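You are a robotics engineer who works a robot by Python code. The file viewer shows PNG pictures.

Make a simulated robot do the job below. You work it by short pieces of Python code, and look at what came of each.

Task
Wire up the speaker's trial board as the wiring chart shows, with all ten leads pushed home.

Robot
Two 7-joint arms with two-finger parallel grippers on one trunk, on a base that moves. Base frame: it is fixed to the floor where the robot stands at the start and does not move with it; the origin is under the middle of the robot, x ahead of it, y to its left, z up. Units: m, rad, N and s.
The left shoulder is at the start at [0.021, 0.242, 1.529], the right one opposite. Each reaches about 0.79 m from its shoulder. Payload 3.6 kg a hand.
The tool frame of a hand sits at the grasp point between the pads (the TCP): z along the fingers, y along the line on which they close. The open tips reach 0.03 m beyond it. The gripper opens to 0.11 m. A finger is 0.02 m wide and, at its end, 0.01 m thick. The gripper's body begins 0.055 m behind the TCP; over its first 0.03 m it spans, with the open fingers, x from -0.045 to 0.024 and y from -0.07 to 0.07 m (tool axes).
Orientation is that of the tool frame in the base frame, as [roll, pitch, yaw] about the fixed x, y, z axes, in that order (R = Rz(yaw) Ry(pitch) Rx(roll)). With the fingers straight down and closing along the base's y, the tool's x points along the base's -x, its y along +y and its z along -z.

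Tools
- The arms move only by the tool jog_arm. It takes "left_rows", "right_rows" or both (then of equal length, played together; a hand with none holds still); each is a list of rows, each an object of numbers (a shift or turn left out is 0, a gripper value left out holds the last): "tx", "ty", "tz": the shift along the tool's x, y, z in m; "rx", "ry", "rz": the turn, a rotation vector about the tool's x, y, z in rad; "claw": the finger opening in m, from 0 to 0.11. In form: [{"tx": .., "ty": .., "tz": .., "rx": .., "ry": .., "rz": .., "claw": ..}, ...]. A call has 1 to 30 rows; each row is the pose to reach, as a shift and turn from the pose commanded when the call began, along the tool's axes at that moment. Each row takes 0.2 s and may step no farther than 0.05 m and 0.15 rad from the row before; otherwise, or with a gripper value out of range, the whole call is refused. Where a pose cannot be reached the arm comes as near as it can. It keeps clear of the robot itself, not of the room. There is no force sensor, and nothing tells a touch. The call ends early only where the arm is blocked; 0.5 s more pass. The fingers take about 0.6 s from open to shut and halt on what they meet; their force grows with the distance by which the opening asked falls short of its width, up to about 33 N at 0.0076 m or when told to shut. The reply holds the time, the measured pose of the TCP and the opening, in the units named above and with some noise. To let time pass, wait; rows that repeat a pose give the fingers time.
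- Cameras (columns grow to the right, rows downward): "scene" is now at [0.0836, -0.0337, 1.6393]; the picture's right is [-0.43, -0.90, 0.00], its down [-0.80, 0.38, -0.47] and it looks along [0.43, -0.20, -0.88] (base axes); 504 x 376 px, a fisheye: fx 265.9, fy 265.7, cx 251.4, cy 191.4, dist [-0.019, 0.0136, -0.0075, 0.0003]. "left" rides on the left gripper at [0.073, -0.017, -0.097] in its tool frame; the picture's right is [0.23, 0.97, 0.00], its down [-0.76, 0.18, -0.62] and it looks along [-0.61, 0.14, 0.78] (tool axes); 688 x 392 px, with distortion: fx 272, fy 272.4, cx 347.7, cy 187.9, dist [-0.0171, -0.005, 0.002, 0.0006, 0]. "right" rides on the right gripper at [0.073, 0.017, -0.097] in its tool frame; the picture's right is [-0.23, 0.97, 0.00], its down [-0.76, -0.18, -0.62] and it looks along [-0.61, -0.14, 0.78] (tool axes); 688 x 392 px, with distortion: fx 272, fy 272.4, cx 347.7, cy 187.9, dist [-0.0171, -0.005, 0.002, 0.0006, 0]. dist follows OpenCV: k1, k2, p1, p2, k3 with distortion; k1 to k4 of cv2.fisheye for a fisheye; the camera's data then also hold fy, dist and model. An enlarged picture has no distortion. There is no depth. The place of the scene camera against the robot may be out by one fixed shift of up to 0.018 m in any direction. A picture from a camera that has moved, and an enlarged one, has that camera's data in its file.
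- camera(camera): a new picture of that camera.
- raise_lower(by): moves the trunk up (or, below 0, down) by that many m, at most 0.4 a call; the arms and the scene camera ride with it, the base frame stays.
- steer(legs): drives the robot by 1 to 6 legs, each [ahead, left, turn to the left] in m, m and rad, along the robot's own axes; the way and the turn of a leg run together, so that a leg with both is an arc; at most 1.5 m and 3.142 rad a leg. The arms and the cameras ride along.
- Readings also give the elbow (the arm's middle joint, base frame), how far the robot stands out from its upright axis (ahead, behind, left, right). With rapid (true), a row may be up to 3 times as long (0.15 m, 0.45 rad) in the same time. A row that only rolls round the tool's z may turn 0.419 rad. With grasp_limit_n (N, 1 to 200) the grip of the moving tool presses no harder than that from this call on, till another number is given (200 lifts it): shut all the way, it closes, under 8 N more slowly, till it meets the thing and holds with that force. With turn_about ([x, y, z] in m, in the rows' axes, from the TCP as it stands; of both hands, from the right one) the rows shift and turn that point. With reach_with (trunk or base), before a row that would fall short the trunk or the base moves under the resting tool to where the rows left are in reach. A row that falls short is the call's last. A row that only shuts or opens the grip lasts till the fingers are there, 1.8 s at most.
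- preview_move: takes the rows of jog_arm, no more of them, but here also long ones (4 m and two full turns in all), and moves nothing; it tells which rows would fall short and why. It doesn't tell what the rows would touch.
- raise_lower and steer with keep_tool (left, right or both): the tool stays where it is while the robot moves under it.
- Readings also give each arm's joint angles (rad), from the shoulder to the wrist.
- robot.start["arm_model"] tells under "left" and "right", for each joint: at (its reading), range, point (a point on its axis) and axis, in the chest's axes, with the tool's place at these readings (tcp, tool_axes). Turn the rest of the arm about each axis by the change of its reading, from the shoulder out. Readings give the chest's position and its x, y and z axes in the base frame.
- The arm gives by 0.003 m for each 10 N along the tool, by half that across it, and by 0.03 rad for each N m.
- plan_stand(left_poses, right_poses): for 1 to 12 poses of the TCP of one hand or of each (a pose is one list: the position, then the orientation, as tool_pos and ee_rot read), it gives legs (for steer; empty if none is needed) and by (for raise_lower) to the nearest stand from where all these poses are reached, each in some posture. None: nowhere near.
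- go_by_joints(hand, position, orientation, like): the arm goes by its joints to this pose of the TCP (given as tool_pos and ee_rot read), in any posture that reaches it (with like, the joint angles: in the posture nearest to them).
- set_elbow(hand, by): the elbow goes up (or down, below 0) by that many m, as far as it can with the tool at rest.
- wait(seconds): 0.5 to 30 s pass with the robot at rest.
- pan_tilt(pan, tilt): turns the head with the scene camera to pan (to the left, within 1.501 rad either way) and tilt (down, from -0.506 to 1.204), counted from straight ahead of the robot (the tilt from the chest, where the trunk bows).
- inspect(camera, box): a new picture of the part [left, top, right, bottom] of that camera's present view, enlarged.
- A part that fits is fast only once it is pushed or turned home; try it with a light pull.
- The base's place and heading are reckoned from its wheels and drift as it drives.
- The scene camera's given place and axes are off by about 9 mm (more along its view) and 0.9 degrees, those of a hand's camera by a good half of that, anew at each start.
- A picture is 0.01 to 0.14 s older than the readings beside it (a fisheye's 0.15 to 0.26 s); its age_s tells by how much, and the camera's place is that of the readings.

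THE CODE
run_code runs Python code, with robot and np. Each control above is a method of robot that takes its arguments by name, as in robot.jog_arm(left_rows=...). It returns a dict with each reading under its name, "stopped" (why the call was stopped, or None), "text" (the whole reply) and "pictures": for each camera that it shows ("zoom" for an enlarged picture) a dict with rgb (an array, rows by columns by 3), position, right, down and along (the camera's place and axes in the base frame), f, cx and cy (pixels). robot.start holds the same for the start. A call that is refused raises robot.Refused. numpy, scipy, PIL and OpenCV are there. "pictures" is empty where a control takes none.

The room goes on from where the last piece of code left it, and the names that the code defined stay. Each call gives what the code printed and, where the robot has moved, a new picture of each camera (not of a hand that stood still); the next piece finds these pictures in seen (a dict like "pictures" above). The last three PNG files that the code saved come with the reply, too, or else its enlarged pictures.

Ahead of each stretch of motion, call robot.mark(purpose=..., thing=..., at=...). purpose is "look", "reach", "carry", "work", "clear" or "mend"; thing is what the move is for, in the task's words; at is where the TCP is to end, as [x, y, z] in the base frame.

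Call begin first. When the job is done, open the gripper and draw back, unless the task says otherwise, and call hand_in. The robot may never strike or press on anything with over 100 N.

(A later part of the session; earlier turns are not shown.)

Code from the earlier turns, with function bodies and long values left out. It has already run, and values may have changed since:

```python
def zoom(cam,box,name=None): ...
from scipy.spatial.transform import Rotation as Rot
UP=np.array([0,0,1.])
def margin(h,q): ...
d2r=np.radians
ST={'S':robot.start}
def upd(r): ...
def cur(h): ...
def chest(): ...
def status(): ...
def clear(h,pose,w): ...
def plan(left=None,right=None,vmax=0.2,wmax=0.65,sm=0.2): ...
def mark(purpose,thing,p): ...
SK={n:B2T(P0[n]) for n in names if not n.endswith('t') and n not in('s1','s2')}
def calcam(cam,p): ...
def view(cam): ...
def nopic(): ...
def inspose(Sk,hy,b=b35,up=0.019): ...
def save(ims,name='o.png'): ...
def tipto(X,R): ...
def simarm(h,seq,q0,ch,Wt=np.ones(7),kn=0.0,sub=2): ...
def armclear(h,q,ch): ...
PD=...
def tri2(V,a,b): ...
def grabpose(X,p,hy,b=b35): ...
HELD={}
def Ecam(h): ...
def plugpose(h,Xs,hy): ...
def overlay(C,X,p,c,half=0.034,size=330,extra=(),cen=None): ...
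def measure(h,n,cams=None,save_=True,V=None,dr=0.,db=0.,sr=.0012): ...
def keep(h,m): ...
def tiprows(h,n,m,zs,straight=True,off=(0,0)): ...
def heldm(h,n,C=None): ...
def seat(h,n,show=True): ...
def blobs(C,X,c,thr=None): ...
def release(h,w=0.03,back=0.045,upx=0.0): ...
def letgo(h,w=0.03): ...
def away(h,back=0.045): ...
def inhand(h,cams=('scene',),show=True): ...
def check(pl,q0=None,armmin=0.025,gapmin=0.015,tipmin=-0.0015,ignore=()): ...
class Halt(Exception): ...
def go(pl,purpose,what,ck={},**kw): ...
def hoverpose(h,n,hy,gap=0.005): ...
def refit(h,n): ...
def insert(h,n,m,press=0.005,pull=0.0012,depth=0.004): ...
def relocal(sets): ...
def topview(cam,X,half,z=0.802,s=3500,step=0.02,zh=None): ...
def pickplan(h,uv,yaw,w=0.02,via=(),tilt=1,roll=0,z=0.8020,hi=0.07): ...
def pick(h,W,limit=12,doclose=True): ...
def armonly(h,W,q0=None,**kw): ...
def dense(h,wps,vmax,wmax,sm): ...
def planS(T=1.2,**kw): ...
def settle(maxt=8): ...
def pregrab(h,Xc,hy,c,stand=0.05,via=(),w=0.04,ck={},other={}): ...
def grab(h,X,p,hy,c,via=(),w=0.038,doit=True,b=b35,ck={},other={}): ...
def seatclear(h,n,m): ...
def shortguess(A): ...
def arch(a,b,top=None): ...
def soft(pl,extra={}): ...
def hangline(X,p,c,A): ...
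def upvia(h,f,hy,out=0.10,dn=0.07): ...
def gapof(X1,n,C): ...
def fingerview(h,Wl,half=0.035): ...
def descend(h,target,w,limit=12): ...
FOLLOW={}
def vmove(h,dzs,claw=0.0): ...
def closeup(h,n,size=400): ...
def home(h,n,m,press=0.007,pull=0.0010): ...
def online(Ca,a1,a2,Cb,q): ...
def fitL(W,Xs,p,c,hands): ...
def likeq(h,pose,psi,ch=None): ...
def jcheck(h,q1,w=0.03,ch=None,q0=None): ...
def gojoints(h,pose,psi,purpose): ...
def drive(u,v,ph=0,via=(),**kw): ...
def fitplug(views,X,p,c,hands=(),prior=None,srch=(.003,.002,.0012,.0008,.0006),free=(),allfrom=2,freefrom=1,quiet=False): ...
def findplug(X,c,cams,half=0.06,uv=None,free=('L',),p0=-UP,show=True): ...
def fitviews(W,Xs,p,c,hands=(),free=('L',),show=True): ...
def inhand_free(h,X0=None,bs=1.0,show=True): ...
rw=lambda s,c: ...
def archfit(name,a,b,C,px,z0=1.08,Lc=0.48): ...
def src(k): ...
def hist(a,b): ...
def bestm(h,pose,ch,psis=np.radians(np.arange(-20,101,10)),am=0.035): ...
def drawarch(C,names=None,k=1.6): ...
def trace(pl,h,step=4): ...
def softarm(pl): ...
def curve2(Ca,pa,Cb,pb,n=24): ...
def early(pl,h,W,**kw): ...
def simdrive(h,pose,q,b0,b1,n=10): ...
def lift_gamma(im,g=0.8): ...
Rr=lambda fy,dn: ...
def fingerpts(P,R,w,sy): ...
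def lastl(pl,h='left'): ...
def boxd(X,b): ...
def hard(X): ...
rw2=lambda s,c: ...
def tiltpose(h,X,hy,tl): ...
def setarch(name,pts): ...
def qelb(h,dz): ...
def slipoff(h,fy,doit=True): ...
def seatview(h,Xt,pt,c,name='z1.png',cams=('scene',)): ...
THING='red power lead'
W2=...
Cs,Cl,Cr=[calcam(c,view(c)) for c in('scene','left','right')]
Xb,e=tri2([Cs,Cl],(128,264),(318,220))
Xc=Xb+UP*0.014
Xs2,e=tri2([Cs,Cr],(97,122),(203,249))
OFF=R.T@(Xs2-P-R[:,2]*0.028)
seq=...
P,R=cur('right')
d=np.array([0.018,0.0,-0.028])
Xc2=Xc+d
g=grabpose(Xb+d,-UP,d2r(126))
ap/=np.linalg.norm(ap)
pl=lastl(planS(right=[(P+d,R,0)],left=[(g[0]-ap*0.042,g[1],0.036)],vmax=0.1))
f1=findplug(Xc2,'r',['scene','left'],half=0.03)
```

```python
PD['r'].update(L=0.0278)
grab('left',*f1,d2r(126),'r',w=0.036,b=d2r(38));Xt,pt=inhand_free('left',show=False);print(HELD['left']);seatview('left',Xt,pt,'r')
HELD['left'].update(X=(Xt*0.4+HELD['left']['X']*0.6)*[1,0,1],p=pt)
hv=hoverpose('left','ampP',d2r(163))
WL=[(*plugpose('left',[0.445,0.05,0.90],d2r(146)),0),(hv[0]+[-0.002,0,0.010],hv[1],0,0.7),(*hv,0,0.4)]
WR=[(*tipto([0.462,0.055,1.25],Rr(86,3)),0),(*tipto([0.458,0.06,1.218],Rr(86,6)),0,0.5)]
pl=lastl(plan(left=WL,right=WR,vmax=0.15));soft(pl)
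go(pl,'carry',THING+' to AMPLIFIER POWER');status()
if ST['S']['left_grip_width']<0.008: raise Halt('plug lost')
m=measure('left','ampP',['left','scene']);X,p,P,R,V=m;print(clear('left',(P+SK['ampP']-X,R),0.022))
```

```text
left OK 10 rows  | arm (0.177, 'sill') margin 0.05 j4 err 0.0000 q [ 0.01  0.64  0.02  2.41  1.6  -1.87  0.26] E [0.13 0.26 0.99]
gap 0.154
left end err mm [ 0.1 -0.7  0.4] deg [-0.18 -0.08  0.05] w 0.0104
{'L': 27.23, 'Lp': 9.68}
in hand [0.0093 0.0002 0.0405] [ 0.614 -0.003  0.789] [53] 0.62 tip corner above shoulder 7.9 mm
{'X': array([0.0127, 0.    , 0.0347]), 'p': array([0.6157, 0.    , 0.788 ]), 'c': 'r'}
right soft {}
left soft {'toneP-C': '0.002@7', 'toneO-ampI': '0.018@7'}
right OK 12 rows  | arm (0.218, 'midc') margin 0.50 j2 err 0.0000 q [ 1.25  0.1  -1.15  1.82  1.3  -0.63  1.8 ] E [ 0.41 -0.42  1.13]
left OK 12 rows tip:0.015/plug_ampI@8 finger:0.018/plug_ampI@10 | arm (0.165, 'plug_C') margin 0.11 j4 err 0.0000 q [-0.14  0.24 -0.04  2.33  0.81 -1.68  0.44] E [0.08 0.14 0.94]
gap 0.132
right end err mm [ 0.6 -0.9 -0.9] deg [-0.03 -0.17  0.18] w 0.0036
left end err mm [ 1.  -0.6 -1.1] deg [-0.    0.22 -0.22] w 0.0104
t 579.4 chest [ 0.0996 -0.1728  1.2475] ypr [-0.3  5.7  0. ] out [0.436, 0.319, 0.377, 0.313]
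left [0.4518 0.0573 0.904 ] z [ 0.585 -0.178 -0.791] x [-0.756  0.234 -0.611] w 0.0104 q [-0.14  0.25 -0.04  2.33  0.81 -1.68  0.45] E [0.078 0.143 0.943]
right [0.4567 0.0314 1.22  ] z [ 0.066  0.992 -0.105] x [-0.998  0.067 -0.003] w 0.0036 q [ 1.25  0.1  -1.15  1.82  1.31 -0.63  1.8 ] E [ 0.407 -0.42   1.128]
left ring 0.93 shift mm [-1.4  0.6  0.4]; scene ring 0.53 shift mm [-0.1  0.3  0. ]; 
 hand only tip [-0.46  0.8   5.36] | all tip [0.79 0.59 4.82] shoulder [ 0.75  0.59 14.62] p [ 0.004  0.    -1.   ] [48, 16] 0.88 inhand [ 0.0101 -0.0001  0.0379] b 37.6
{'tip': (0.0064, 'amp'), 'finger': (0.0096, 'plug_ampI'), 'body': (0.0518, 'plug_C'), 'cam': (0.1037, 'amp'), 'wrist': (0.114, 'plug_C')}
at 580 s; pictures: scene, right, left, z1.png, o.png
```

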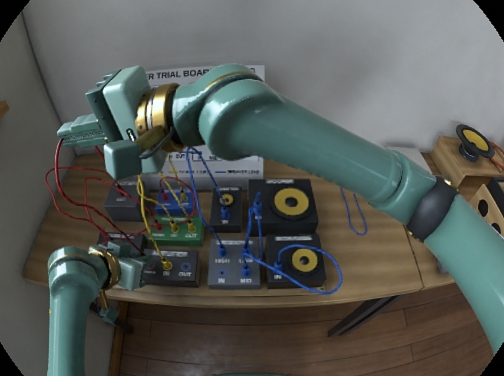

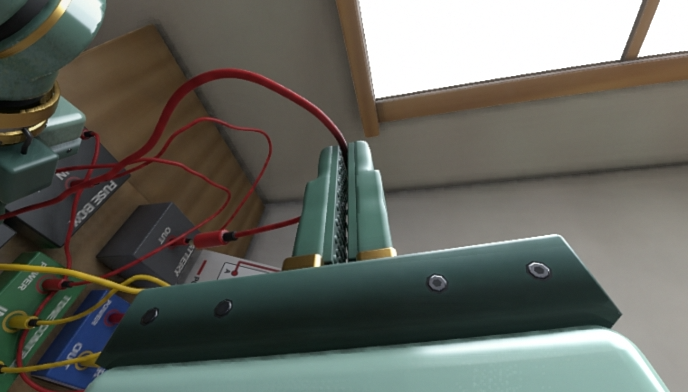

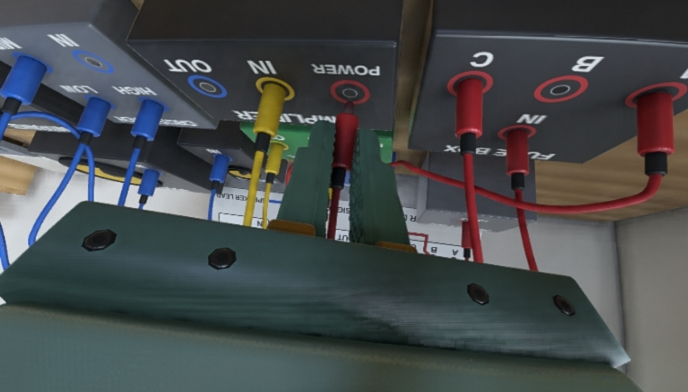

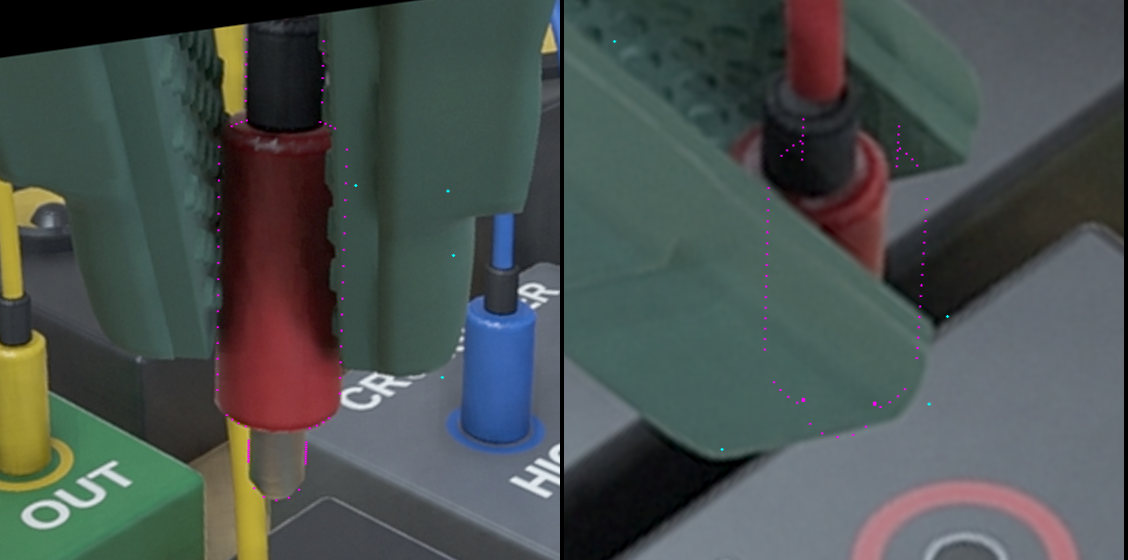

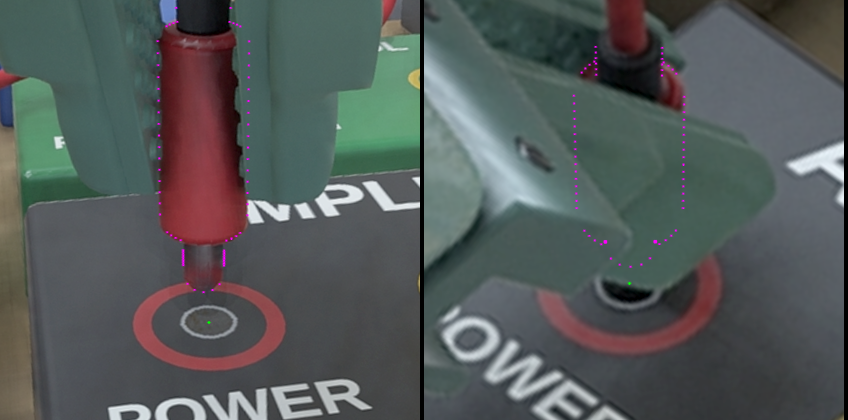

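```python
FOLLOW['right']=[0,0,-0.010]
insert('left','ampP',m)
Cs,Cr=[calcam(c,view(c)) for c in('scene','right')]
save([zoom('scene',[30,100,210,300])['rgb'],Cr['rgb']],'z1.png')
```

```text
left ring 0.85 shift mm [-1.2  2.   1.3]; 
 entered: tip [ 0.19  0.02 -3.03] slip [-0.09 -0.05 -0.13]
left ring 0.72 shift mm [-1.1  1.7  0.7]; 
 pressed: gap -0.46 slip [-0.12 -0.05 -0.21]
left ring 0.72 shift mm [-0.5  0.9  0.3]; 
 pulled: gap -0.44
ampP HOME
at 584 s; pictures: scene, right, left, o.png, z1.png
```

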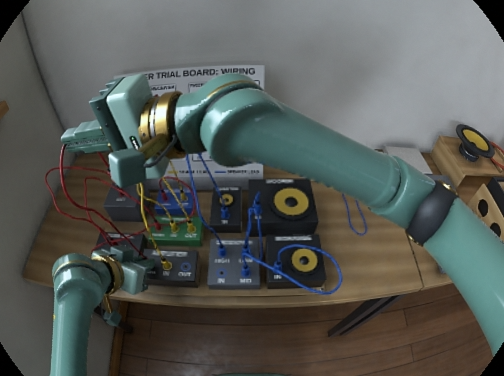

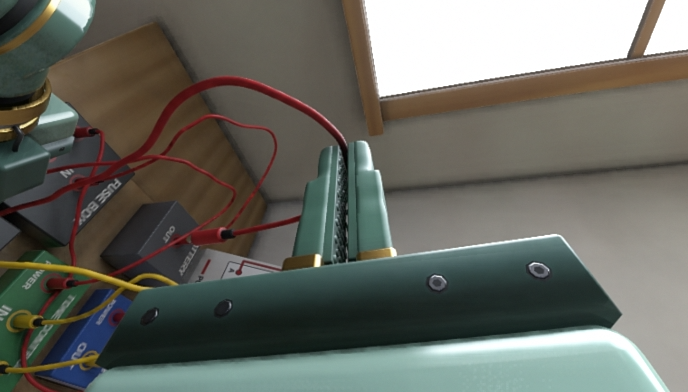

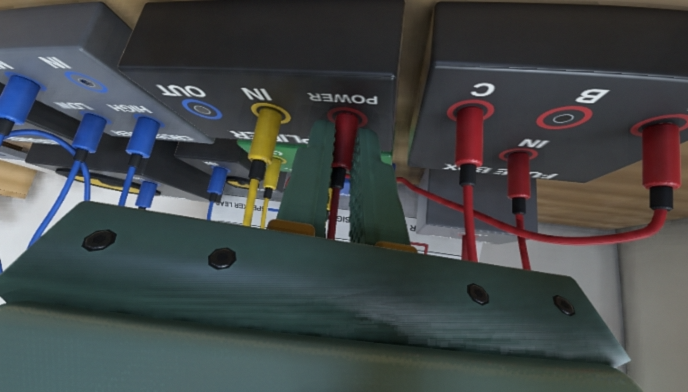

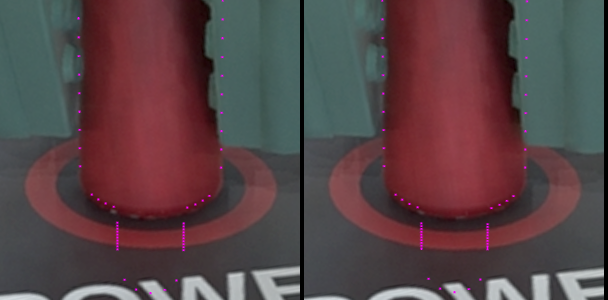

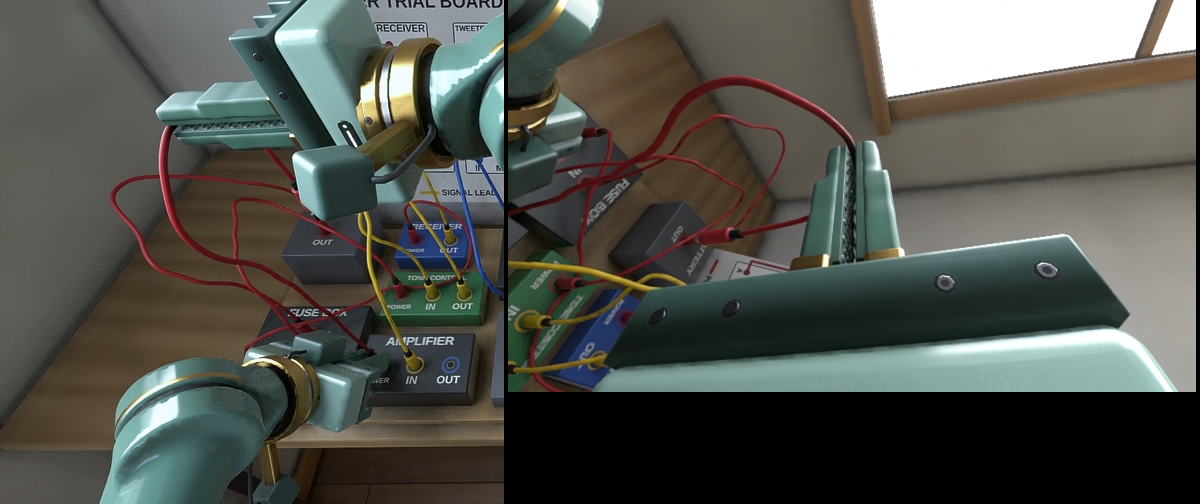

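```python
RA=Rr(113,6);tipA=np.array([0.402,0.032,1.20]);Xs=tipA+RA@OFF+[0,0,0.0];print(Xs)
pg=np.array([0.17,0.06,-0.98]);pg/=np.linalg.norm(pg)
ST['wleft']=0.022
for hy,bb in[(115,42),(105,42),(125,44)]:
    g=grabpose(Xs+pg*0.014,pg,d2r(hy),d2r(bb));ap=g[1][:,2]*[1,1,0.4];ap/=np.linalg.norm(ap)
    P,R=cur('left');WL=[(P+[-0.045,0.016,0.012],Rot.from_euler('z',d2r(-10)).as_matrix()@R,0.022,0.7),(*inspose([0.385,0.115,0.93],d2r(126),d2r(40)),0.034),(*inspose([0.39,0.14,1.04],d2r(hy),d2r(bb)),0.036),(g[0]-ap*0.048,g[1],0.036)]
    pl=early(plan(left=WL+[(*g,0.036)]),'right',[(*tipto(tipA,RA),0)],vmax=0.12);print(hy,bb);check(pl,ignore=['ampP']);soft(pl)
ST['wleft']=0
```

```text
[0.4578 0.052  1.0746]
115 42
right OK 16 rows  | arm (0.203, 'midc') margin 0.50 j2 err 0.0000 q [ 1.19  0.09 -1.07  1.68  2.27 -0.96  1.01] E [ 0.4  -0.42  1.11]
left OK 16 rows tip:0.005/amp@0 finger:0.009/plug_ampI@0 | arm (0.055, 'sill') margin 0.09 j4 err 0.0000 q [ 0.33  1.3  -0.17  2.41  1.84 -1.24  0.01] E [0.17 0.37 1.16]
gap 0.030
right soft {}
left soft {'toneP-C': '0.002@1', 'toneO-ampI': '0.018@0'}
105 42
right OK 16 rows  | arm (0.203, 'midc') margin 0.50 j2 err 0.0000 q [ 1.19  0.09 -1.07  1.68  2.27 -0.96  1.01] E [ 0.4  -0.42  1.11]
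left OK 16 rows tip:0.005/amp@0 finger:0.009/plug_ampI@0 | arm (0.052, 'sill') margin 0.09 j4 err 0.0000 q [ 0.47  1.26 -0.26  2.32  2.02 -1.35 -0.18] E [0.19 0.36 1.16]
gap 0.034
right soft {}
left soft {'toneP-C': '0.002@1', 'toneO-ampI': '0.018@0'}
125 44
right OK 16 rows  | arm (0.203, 'midc') margin 0.50 j2 err 0.0000 q [ 1.19  0.09 -1.07  1.68  2.27 -0.96  1.01] E [ 0.4  -0.42  1.11]
left OK 16 rows tip:0.005/amp@0 finger:0.009/plug_ampI@0 | arm (0.065, 'sill') margin 0.00 j4 err 0.0011 q [ 0.14  1.21  0.01  2.49  1.65 -1.25  0.22] E [0.16 0.36 1.14]
gap 0.029
right soft {}
left soft {'toneP-C': '0.002@1', 'toneO-ampI': '0.018@0'}
at 584 s; pictures: none, as the robot has not moved
```

```python
letgo('left',0.022)
hy,bb=110,42;g=grabpose(Xs+pg*0.014,pg,d2r(hy),d2r(bb));ap=g[1][:,2]*[1,1,0.4];ap/=np.linalg.norm(ap)
P,R=cur('left');WL=[(P+[-0.048,0.012,0.012],Rot.from_euler('z',d2r(-6)).as_matrix()@R,0.022,0.7),(*inspose([0.385,0.115,0.93],d2r(126),d2r(40)),0.034),(*inspose([0.39,0.14,1.04],d2r(hy),d2r(bb)),0.036),(g[0]-ap*0.055,g[1],0.036)]
pl=lastl(early(plan(left=WL,vmax=0.17),'right',[(*tipto(tipA,RA),0)],vmax=0.12));go(pl,'reach',THING,dict(ignore=['ampP']));upd(robot.wait(seconds=0.7))
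try: f2=findplug(Xs,'r',['left','right'],half=0.04,p0=pg)
except Halt as e: print(e)
```

```text
left width 0.0224 t 584.8
right OK 17 rows  | arm (0.203, 'midc') margin 0.50 j2 err 0.0000 q [ 1.19  0.09 -1.07  1.68  2.27 -0.96  1.01] E [ 0.4  -0.42  1.11]
left OK 17 rows tip:0.004/amp@0 finger:0.009/plug_ampI@0 | arm (0.057, 'sill') margin 0.07 j4 err 0.0000 q [-0.12  1.27  0.43  2.38  2.14 -1.42 -0.19] E [0.13 0.37 1.16]
gap 0.065
right end err mm [-2.9 -0.4  1.8] deg [ 0.11 -0.02 -0.16] w 0.0036
left end err mm [-0.9 -2.8  1.5] deg [ 0.22 -0.2  -0.12] w 0.0362
{'L': 27.76}
plug [0.4522 0.0613 1.0657] [ 0.093  0.087 -0.992] [85, 84] 0.76 ray gap 0.7 mm
at 590 s; pictures: scene, right, left, o.png
```

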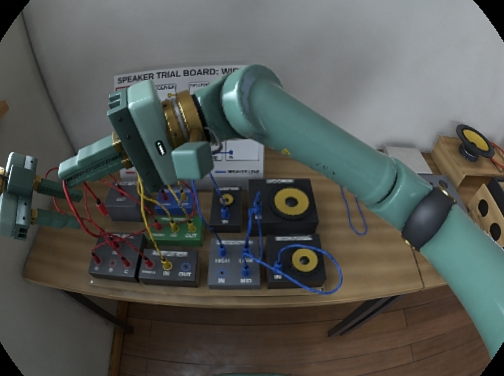

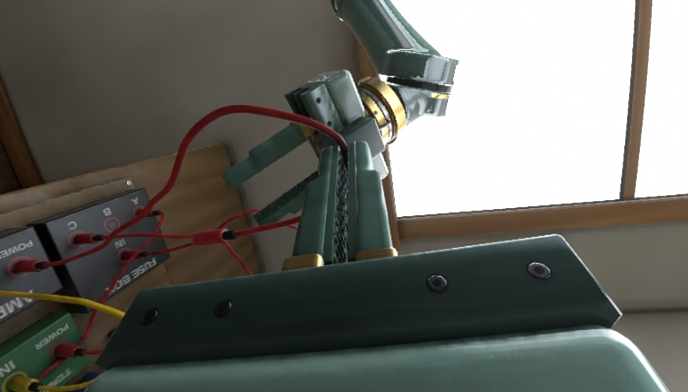

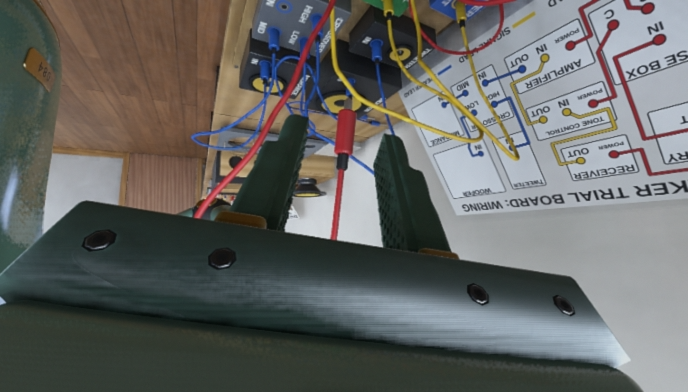

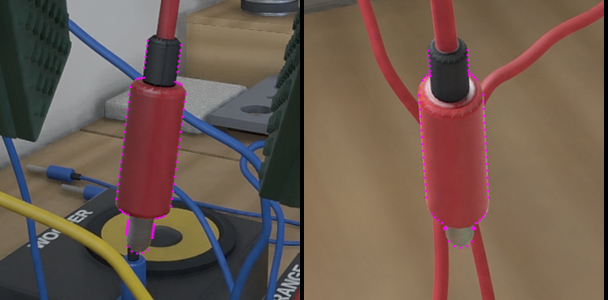

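```python
grab('left',*f2,d2r(110),'r',w=0.036,b=d2r(42));Xt,pt=inhand_free('left',show=False);print(HELD['left']);seatview('left',Xt,pt,'r',cams=('scene','right'))
slipoff('right',108)
save([zoom('scene',[20,80,200,300])['rgb']])
```

```text
left OK 10 rows  | arm (0.05, 'sill') margin 0.12 j4 err 0.0000 q [ 0.48  1.29 -0.24  2.34  2.03 -1.4  -0.02] E [0.18 0.37 1.17]
gap 0.030
left end err mm [ 1.1 -0.7  0.8] deg [0.1  0.09 0.13] w 0.0105
{'L': 28.14, 'Lp': 9.67}
in hand [ 0.013  -0.0001  0.0361] [0.671 0.005 0.741] [50] 0.42 tip corner above shoulder 6.5 mm
{'X': array([ 0.014 , -0.    ,  0.0338]), 'p': array([0.6691, 0.    , 0.7431]), 'c': 'r'}
right OK 14 rows  | arm (0.205, 'midc') margin 0.39 j5 err 0.0000 q [ 1.95  0.07 -1.39  1.57  2.47 -1.47  1.64] E [ 0.42 -0.41  1.34]
gap 0.028
right end err mm [1.2 0.3 0.8] deg [ 0.07  0.2  -0.09] w 0.0316
at 596 s; pictures: scene, right, left, z1.png, o.png
```

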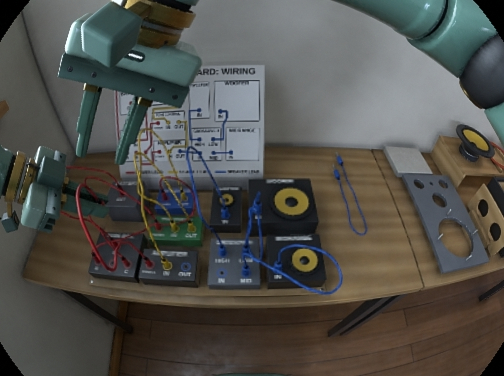

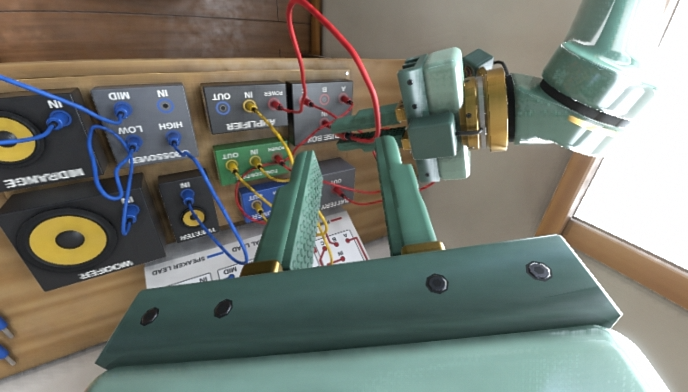

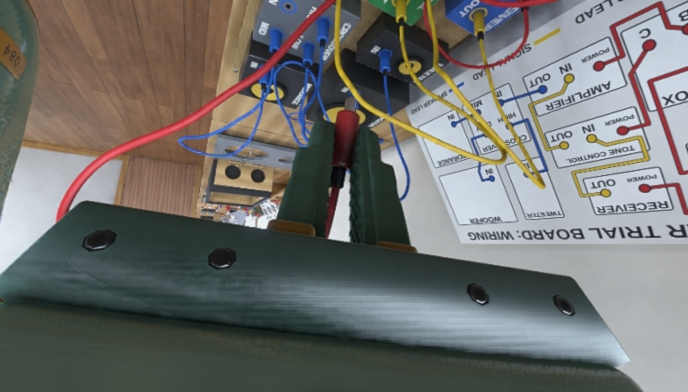

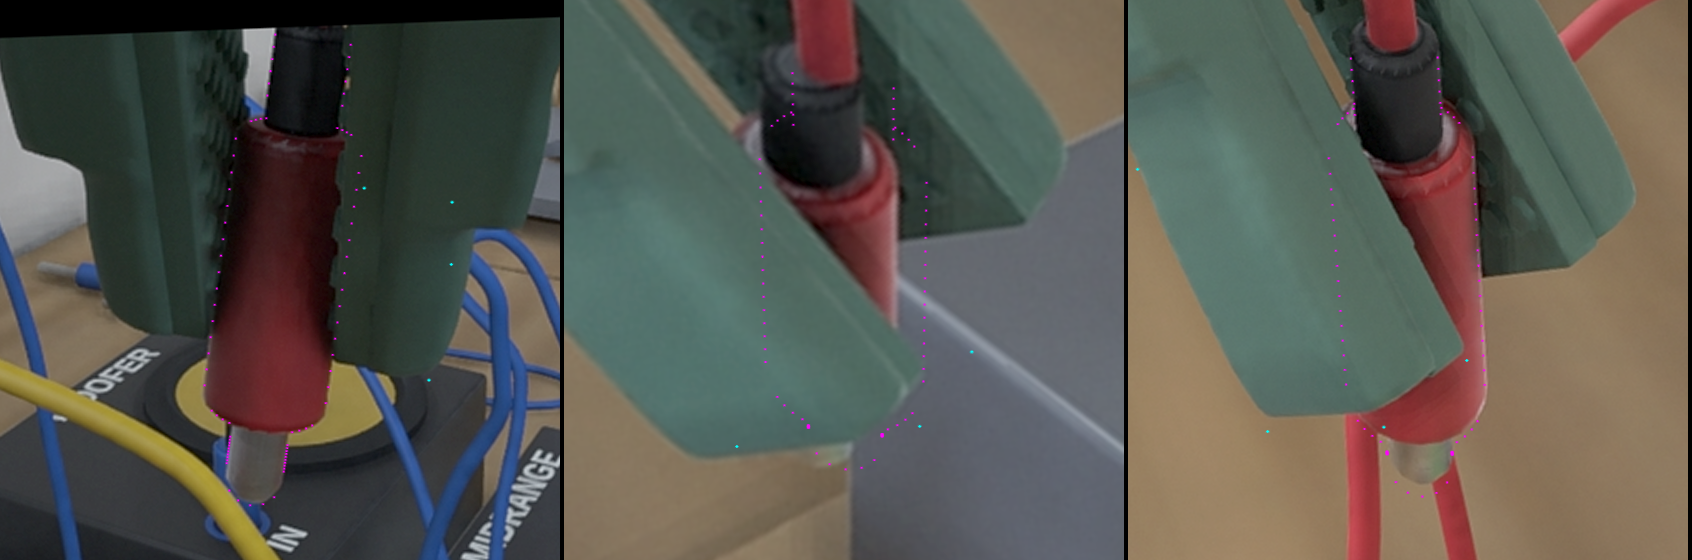

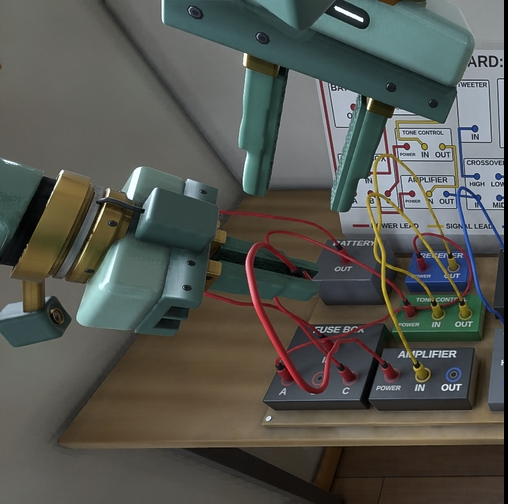

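```python
HELD['left'].update(X=np.array([0.0132,0,0.0356]),p=pt)
hv=hoverpose('left','B',d2r(160))
WL=[(*plugpose('left',[0.425,0.10,1.02],d2r(116)),0),(*plugpose('left',[0.42,0.152,0.94],d2r(136)),0),(*plugpose('left',[0.448,0.157,0.882],d2r(156)),0,0.8),(hv[0]+[-0.002,0,0.008],hv[1],0,0.6),(*hv,0,0.4)]
Wp=pickplan('right',(0.647,-0.444),-2,w=0.016,hi=0.025,tilt=2,z=0.8022)
WR=[(np.array([0.48,-0.17,1.24]),Rr(100,62),0.02),(np.array([0.58,-0.37,1.10]),Rr(90,76),0.016),(Wp[0][0]+[-0.005,0.0,0.05],Wp[0][1],0.016),Wp[0]+(0.5,)]
pl=lastl(plan(left=WL,right=WR,vmax=0.18));soft(pl);trace(pl,'left',4)
go(pl,'carry',THING+' to FUSE BOX B');status()
if ST['S']['left_grip_width']<0.008: raise Halt('plug lost')
m=measure('left','B',['left','scene']);X,p,P,R,V=m;print(clear('left',(P+SK['B']-X,R),0.021))
save([fingerview('right',Wp[1])],'z1.png')
```

```text
right soft {}
left soft {'bat-fI': '0.030@24', 'recP-A': '0.010@20', 'toneP-C': '0.002@6'}
0 [0.45 0.05 1.08] [ 0.49  1.3  -0.26  2.34  2.04 -1.4  -0.02] E [0.18 0.37 1.17] m0.17
4 [0.44 0.07 1.06] [ 0.19  1.43 -0.08  2.34  2.04 -1.18 -0.16] E [0.16 0.38 1.2 ] m0.17
8 [0.43 0.11 1.01] [-0.4   1.14  0.43  2.33  1.93 -1.29 -0.15] E [0.09 0.36 1.13] m0.18
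12 [0.43 0.15 0.95] [-0.49  0.93  0.42  2.31  1.63 -1.23 -0.08] E [0.05 0.33 1.08] m0.21
16 [0.45 0.15 0.91] [-0.42  0.78  0.28  2.28  1.3  -1.19  0.11] E [0.04 0.3  1.04] m0.24
20 [0.46 0.15 0.88] [-0.33  0.66  0.18  2.22  1.1  -1.2   0.22] E [0.05 0.27 1.01] m0.30
24 [0.47 0.15 0.88] [-0.32  0.65  0.17  2.2   1.08 -1.19  0.22] E [0.05 0.26 1.01] m0.31
24 [0.47 0.15 0.88] [-0.32  0.65  0.17  2.2   1.08 -1.19  0.22] E [0.05 0.26 1.01] m0.31
right OK 25 rows tip:0.025/table@24 | arm (0.155, 'wooc') margin 0.32 j5 err 0.0000 q [ 1.33  0.51 -1.63  0.96  1.83 -1.41  0.92] E [ 0.39 -0.54  1.15]
left OK 25 rows tip:0.015/plug_A@24 finger:0.008/plug_A@22 | arm (0.048, 'sill') margin 0.17 j4 err 0.0000 q [-0.32  0.65  0.17  2.2   1.08 -1.19  0.22] E [0.05 0.26 1.01]
gap 0.081
right end err mm [1.5 0.2 0.1] deg [-0.19  0.12  0.24] w 0.0171
left end err mm [ 0.1  0.8 -1.3] deg [-0.05  0.12 -0.12] w 0.0105
t 601.1 chest [ 0.1    -0.173   1.2472] ypr [-0.3  5.7 -0. ] out [0.638, 0.319, 0.617, 0.428]
left [0.4503 0.1617 0.8949] z [ 0.626 -0.237 -0.743] x [-0.698  0.254 -0.67 ] w 0.0105 q [ 0.47  1.46 -1.12  2.19  0.4  -0.58  1.22] E [0.157 0.377 1.195]
right [ 0.6476 -0.4438  0.8553] z [ 0.033 -0.004 -0.999] x [-0.999  0.031 -0.033] w 0.0171 q [ 1.32  0.5  -1.6   0.94  1.82 -1.43  0.92] E [ 0.386 -0.541  1.147]
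left ring 0.91 shift mm [-1.2  1.1 -0.1]; scene ring 0.75 shift mm [-0.5 -0.2  0. ]; 
 hand only tip [-0.83  2.17  4.5 ] | all tip [-0.11  1.96  4.25] shoulder [-0.2   2.   14.05] p [ 0.009 -0.004 -1.   ] [48, 18] 0.74 inhand [ 0.0129 -0.0001  0.0362] b 41.5
{'tip': (0.0065, 'fuse'), 'finger': (0.0037, 'plug_A'), 'body': (0.0455, 'plug_A'), 'cam': (0.0976, 'fuse'), 'wrist': (0.1054, 'plug_A')}
at 601 s; pictures: scene, right, left, o.png, z1.png
```

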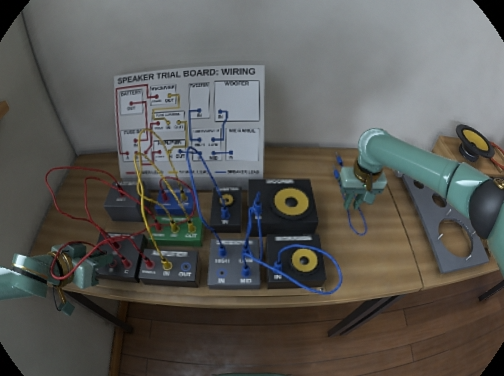

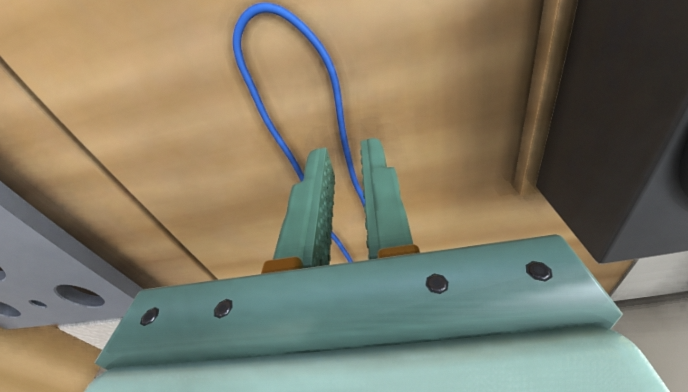

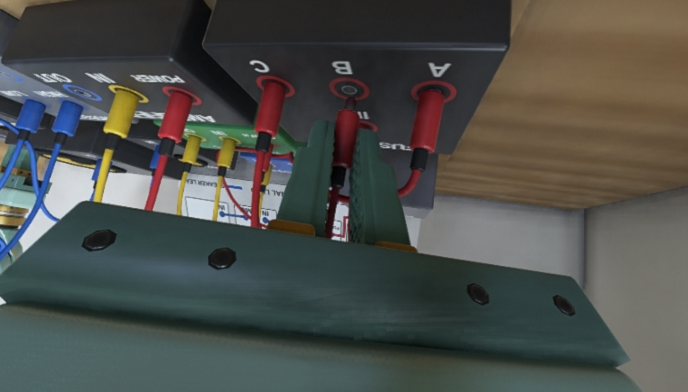

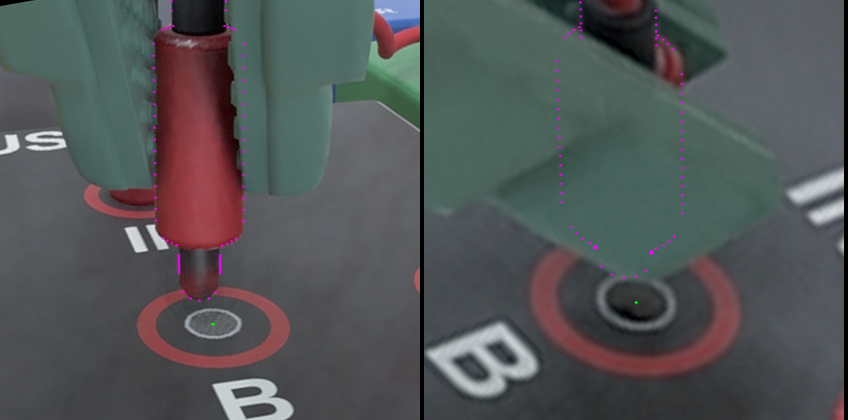

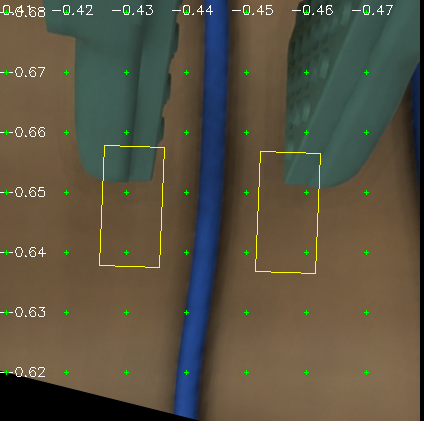

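```python
insert('left','B',m);status()
save([zoom('scene',[20,205,170,325])['rgb']],'z1.png')
```

```text
left ring 0.86 shift mm [-1.6  0.9  0.9]; 
 entered: tip [ 0.3  -0.14 -3.13] slip [-0.07 -0.04 -0.12]
left ring 0.73 shift mm [-0.8  1.6  0.4]; 
 pressed: gap -0.28 slip [-0.07 -0.04 -0.11]
left ring 0.73 shift mm [-1.3  0.8  0.7]; 
 pulled: gap -0.38
B HOME
t 604.0 chest [ 0.0993 -0.1736  1.2456] ypr [-0.4  5.7 -0. ] out [0.638, 0.319, 0.615, 0.428]
left [0.4522 0.1595 0.8805] z [ 0.621 -0.236 -0.747] x [-0.702  0.256 -0.665] w 0.0105 q [ 0.45  1.42 -1.12  2.16  0.38 -0.58  1.22] E [0.158 0.373 1.18 ]
right [ 0.6493 -0.4434  0.8557] z [ 0.033 -0.006 -0.999] x [-0.999  0.03  -0.033] w 0.0171 q [ 1.32  0.5  -1.6   0.95  1.82 -1.43  0.92] E [ 0.386 -0.54   1.145]
at 604 s; pictures: scene, left, o.png, z1.png
```

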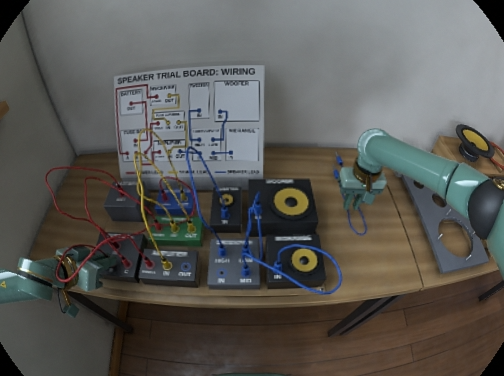

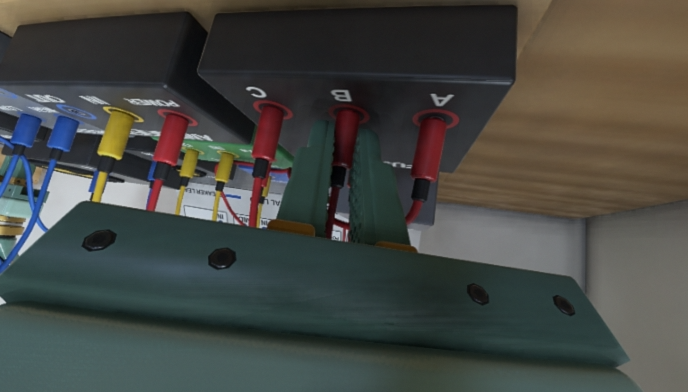

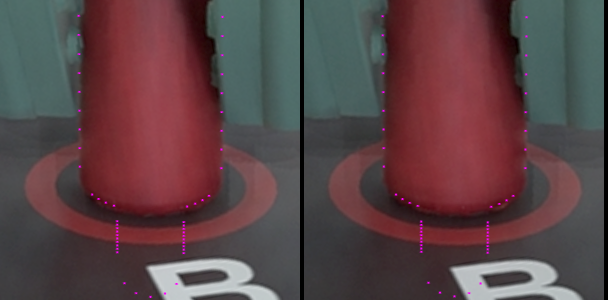

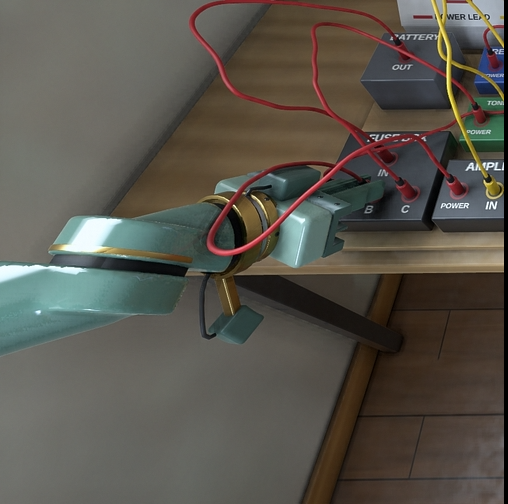

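```python
letgo('left',0.02)
P,R=cur('left');pl=plan(left=[(P+[-0.045,0.016,0.002],R,0.02,0.7),(P+[-0.105,0.045,-0.012],R,0.02,0.7)]);trace(pl,'left',2)
go(pl,'clear',THING,dict(ignore=['B']));status()
save([zoom('scene',[0,195,180,335])['rgb']])
```

```text
left width 0.0206 t 604.8
0 [0.47 0.15 0.86] [ 0.45  1.42 -1.12  2.15  0.38 -0.58  1.21] E [0.16 0.37 1.18] m0.36
2 [0.45 0.16 0.86] [ 0.39  1.48 -1.12  2.19  0.25 -0.55  1.32] E [0.15 0.38 1.2 ] m0.32
4 [0.4  0.18 0.86] [ 0.27  1.6  -1.17  2.24 -0.17 -0.49  1.68] E [0.14 0.38 1.23] m0.27
6 [0.37 0.19 0.85] [ 0.25  1.66 -1.28  2.24 -0.53 -0.5   2.01] E [0.13 0.38 1.25] m0.27
8 [0.36 0.2  0.85] [ 0.25  1.67 -1.3   2.24 -0.59 -0.5   2.06] E [0.13 0.38 1.25] m0.27
8 [0.36 0.2  0.85] [ 0.25  1.67 -1.3   2.24 -0.59 -0.5   2.06] E [0.13 0.38 1.25] m0.27
left OK 9 rows tip:0.005/fuse@0 finger:0.005/plug_A@1 | arm (0.049, 'sill') margin 0.27 j4 err 0.0000 q [ 0.25  1.67 -1.3   2.24 -0.59 -0.5   2.06] E [0.13 0.38 1.25]
gap 0.526
left end err mm [-0.4  1.   0.6] deg [ 0.   -0.    0.11] w 0.0206
t 606.9 chest [ 0.0989 -0.1736  1.2459] ypr [-0.3  5.7  0. ] out [0.638, 0.319, 0.621, 0.428]
left [0.3463 0.2051 0.8692] z [ 0.622 -0.234 -0.747] x [-0.702  0.257 -0.665] w 0.0206 q [ 0.23  1.67 -1.29  2.24 -0.6  -0.51  2.08] E [0.129 0.382 1.248]
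right [ 0.6492 -0.4434  0.856 ] z [ 0.033 -0.006 -0.999] x [-0.999  0.03  -0.033] w 0.0171 q [ 1.32  0.5  -1.6   0.95  1.82 -1.42  0.92] E [ 0.386 -0.54   1.147]
at 607 s; pictures: scene, left, o.png
```

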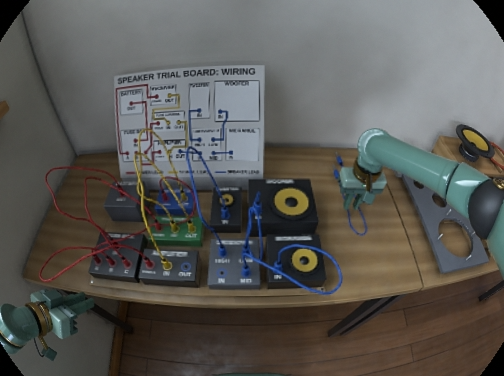

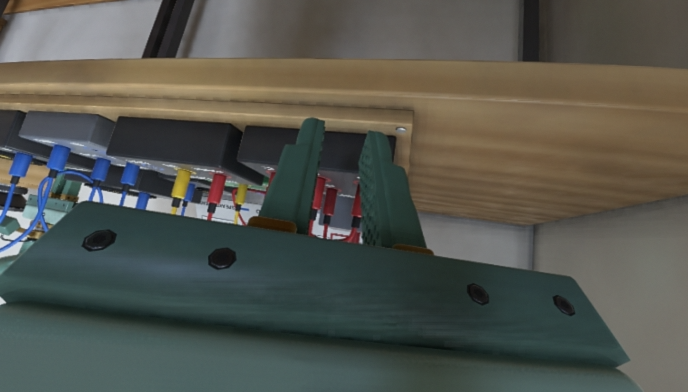

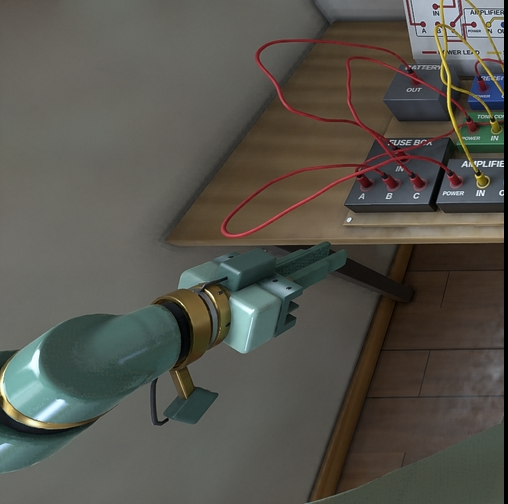

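```python
Cz=calcam('scene',zoom('scene',[0,195,180,335]))
setarch('ampP-B',[[0.464,0.054,0.893],[0.468,0.075,0.93],[0.46,0.12,0.95],[0.425,0.18,0.945],[0.395,0.24,0.93],[0.42,0.26,0.925],[0.46,0.22,0.925],[0.468,0.175,0.915],[0.464,0.156,0.885]])
THING='blue speaker lead'
descend('right',(Wp[1][0]+[0,0.0003,0.0],Wp[1][1]),0.014)
P,R=cur('right')
W1=[(P+[0,0.0,0.04],R,0,0.6),(*tipto([0.635,-0.455,0.93],Rr(80,76)),0,0.7),(*tipto([0.625,-0.465,1.08],Rr(62,50)),0,0.7),(*tipto([0.62,-0.46,1.27],Rr(52,22)),0,0.8),(*tipto([0.575,-0.42,1.43],Rr(56,2)),0,0.8)]
pl=planS(right=W1,wmax=0.74,vmax=0.22);trace(pl,'right',5);go(pl,'carry',THING);status();nopic()
```

```text
ampP-B length 0.402
right width 0.0038 t 609.2
0 [ 0.65 -0.44  0.8 ] [ 1.28  0.46 -1.6   0.87  1.79 -1.37  0.87] E [ 0.39 -0.53  1.13] m0.83
5 [ 0.64 -0.45  0.87] [ 1.36  0.61 -1.56  1.08  1.91 -1.46  0.98] E [ 0.38 -0.57  1.16] m0.96
10 [ 0.63 -0.46  1.01] [ 1.47  0.94 -1.39  1.4   2.21 -1.44  1.13] E [ 0.32 -0.65  1.21] m0.65
15 [ 0.62 -0.46  1.17] [ 1.53  1.18 -1.2   1.62  2.4  -1.21  1.22] E [ 0.26 -0.69  1.23] m0.47
20 [ 0.6  -0.44  1.35] [ 1.63  1.25 -1.03  1.73  2.53 -0.98  1.29] E [ 0.24 -0.7   1.25] m0.34
25 [ 0.58 -0.42  1.43] [ 1.7   1.22 -0.96  1.75  2.56 -0.89  1.32] E [ 0.24 -0.7   1.26] m0.31
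26 [ 0.58 -0.42  1.43] [ 1.7   1.22 -0.96  1.75  2.56 -0.89  1.32] E [ 0.24 -0.7   1.27] m0.31
right OK 27 rows tip:0.001/table@0 finger:0.023/table@0 | arm (0.136, 'wooc') margin 0.31 j5 err 0.0000 q [ 1.7   1.22 -0.96  1.75  2.56 -0.89  1.32] E [ 0.24 -0.7   1.27]
gap 0.585
right end err mm [ 0.3 -3.8  0.5] deg [ 0.31  0.07 -0.01] w 0.0038
t 614.8 chest [ 0.0989 -0.1738  1.2458] ypr [-0.3  5.7  0. ] out [0.522, 0.319, 0.621, 0.598]
left [0.3464 0.2049 0.8692] z [ 0.621 -0.236 -0.747] x [-0.701  0.258 -0.665] w 0.0206 q [ 0.23  1.67 -1.29  2.24 -0.59 -0.51  2.07] E [0.129 0.382 1.248]
right [ 0.5597 -0.447   1.4315] z [ 0.559  0.829 -0.031] x [-0.829  0.559  0.004] w 0.0038 q [ 1.73  1.24 -1.    1.75  2.59 -0.88  1.3 ] E [ 0.24 -0.7   1.27]
at 615 s; pictures: scene, right, n.png
```

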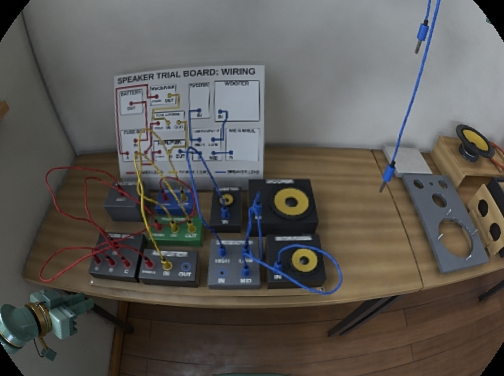

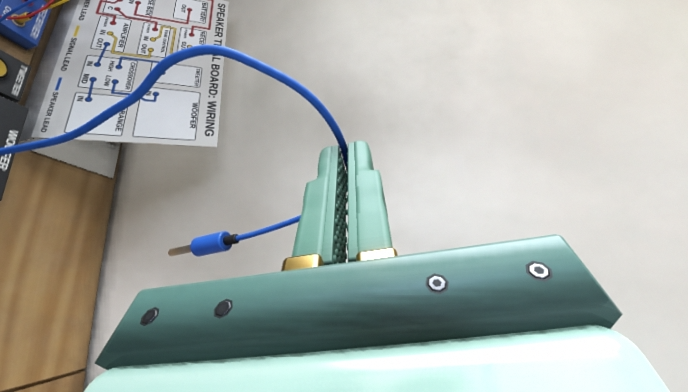

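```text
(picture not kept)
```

```python
print(status())
print(hist.__doc__)
```

```text
t 614.8 chest [ 0.0989 -0.1738  1.2458] ypr [-0.3  5.7  0. ] out [0.522, 0.319, 0.621, 0.598]
left [0.3464 0.2049 0.8692] z [ 0.621 -0.236 -0.747] x [-0.701  0.258 -0.665] w 0.0206 q [ 0.23  1.67 -1.29  2.24 -0.59 -0.51  2.07] E [0.129 0.382 1.248]
right [ 0.5597 -0.447   1.4315] z [ 0.559  0.829 -0.031] x [-0.829  0.559  0.004] w 0.0038 q [ 1.73  1.24 -1.    1.75  2.59 -0.88  1.3 ] E [ 0.24 -0.7   1.27]
None
None
at 615 s; pictures: none, as the robot has not moved
```

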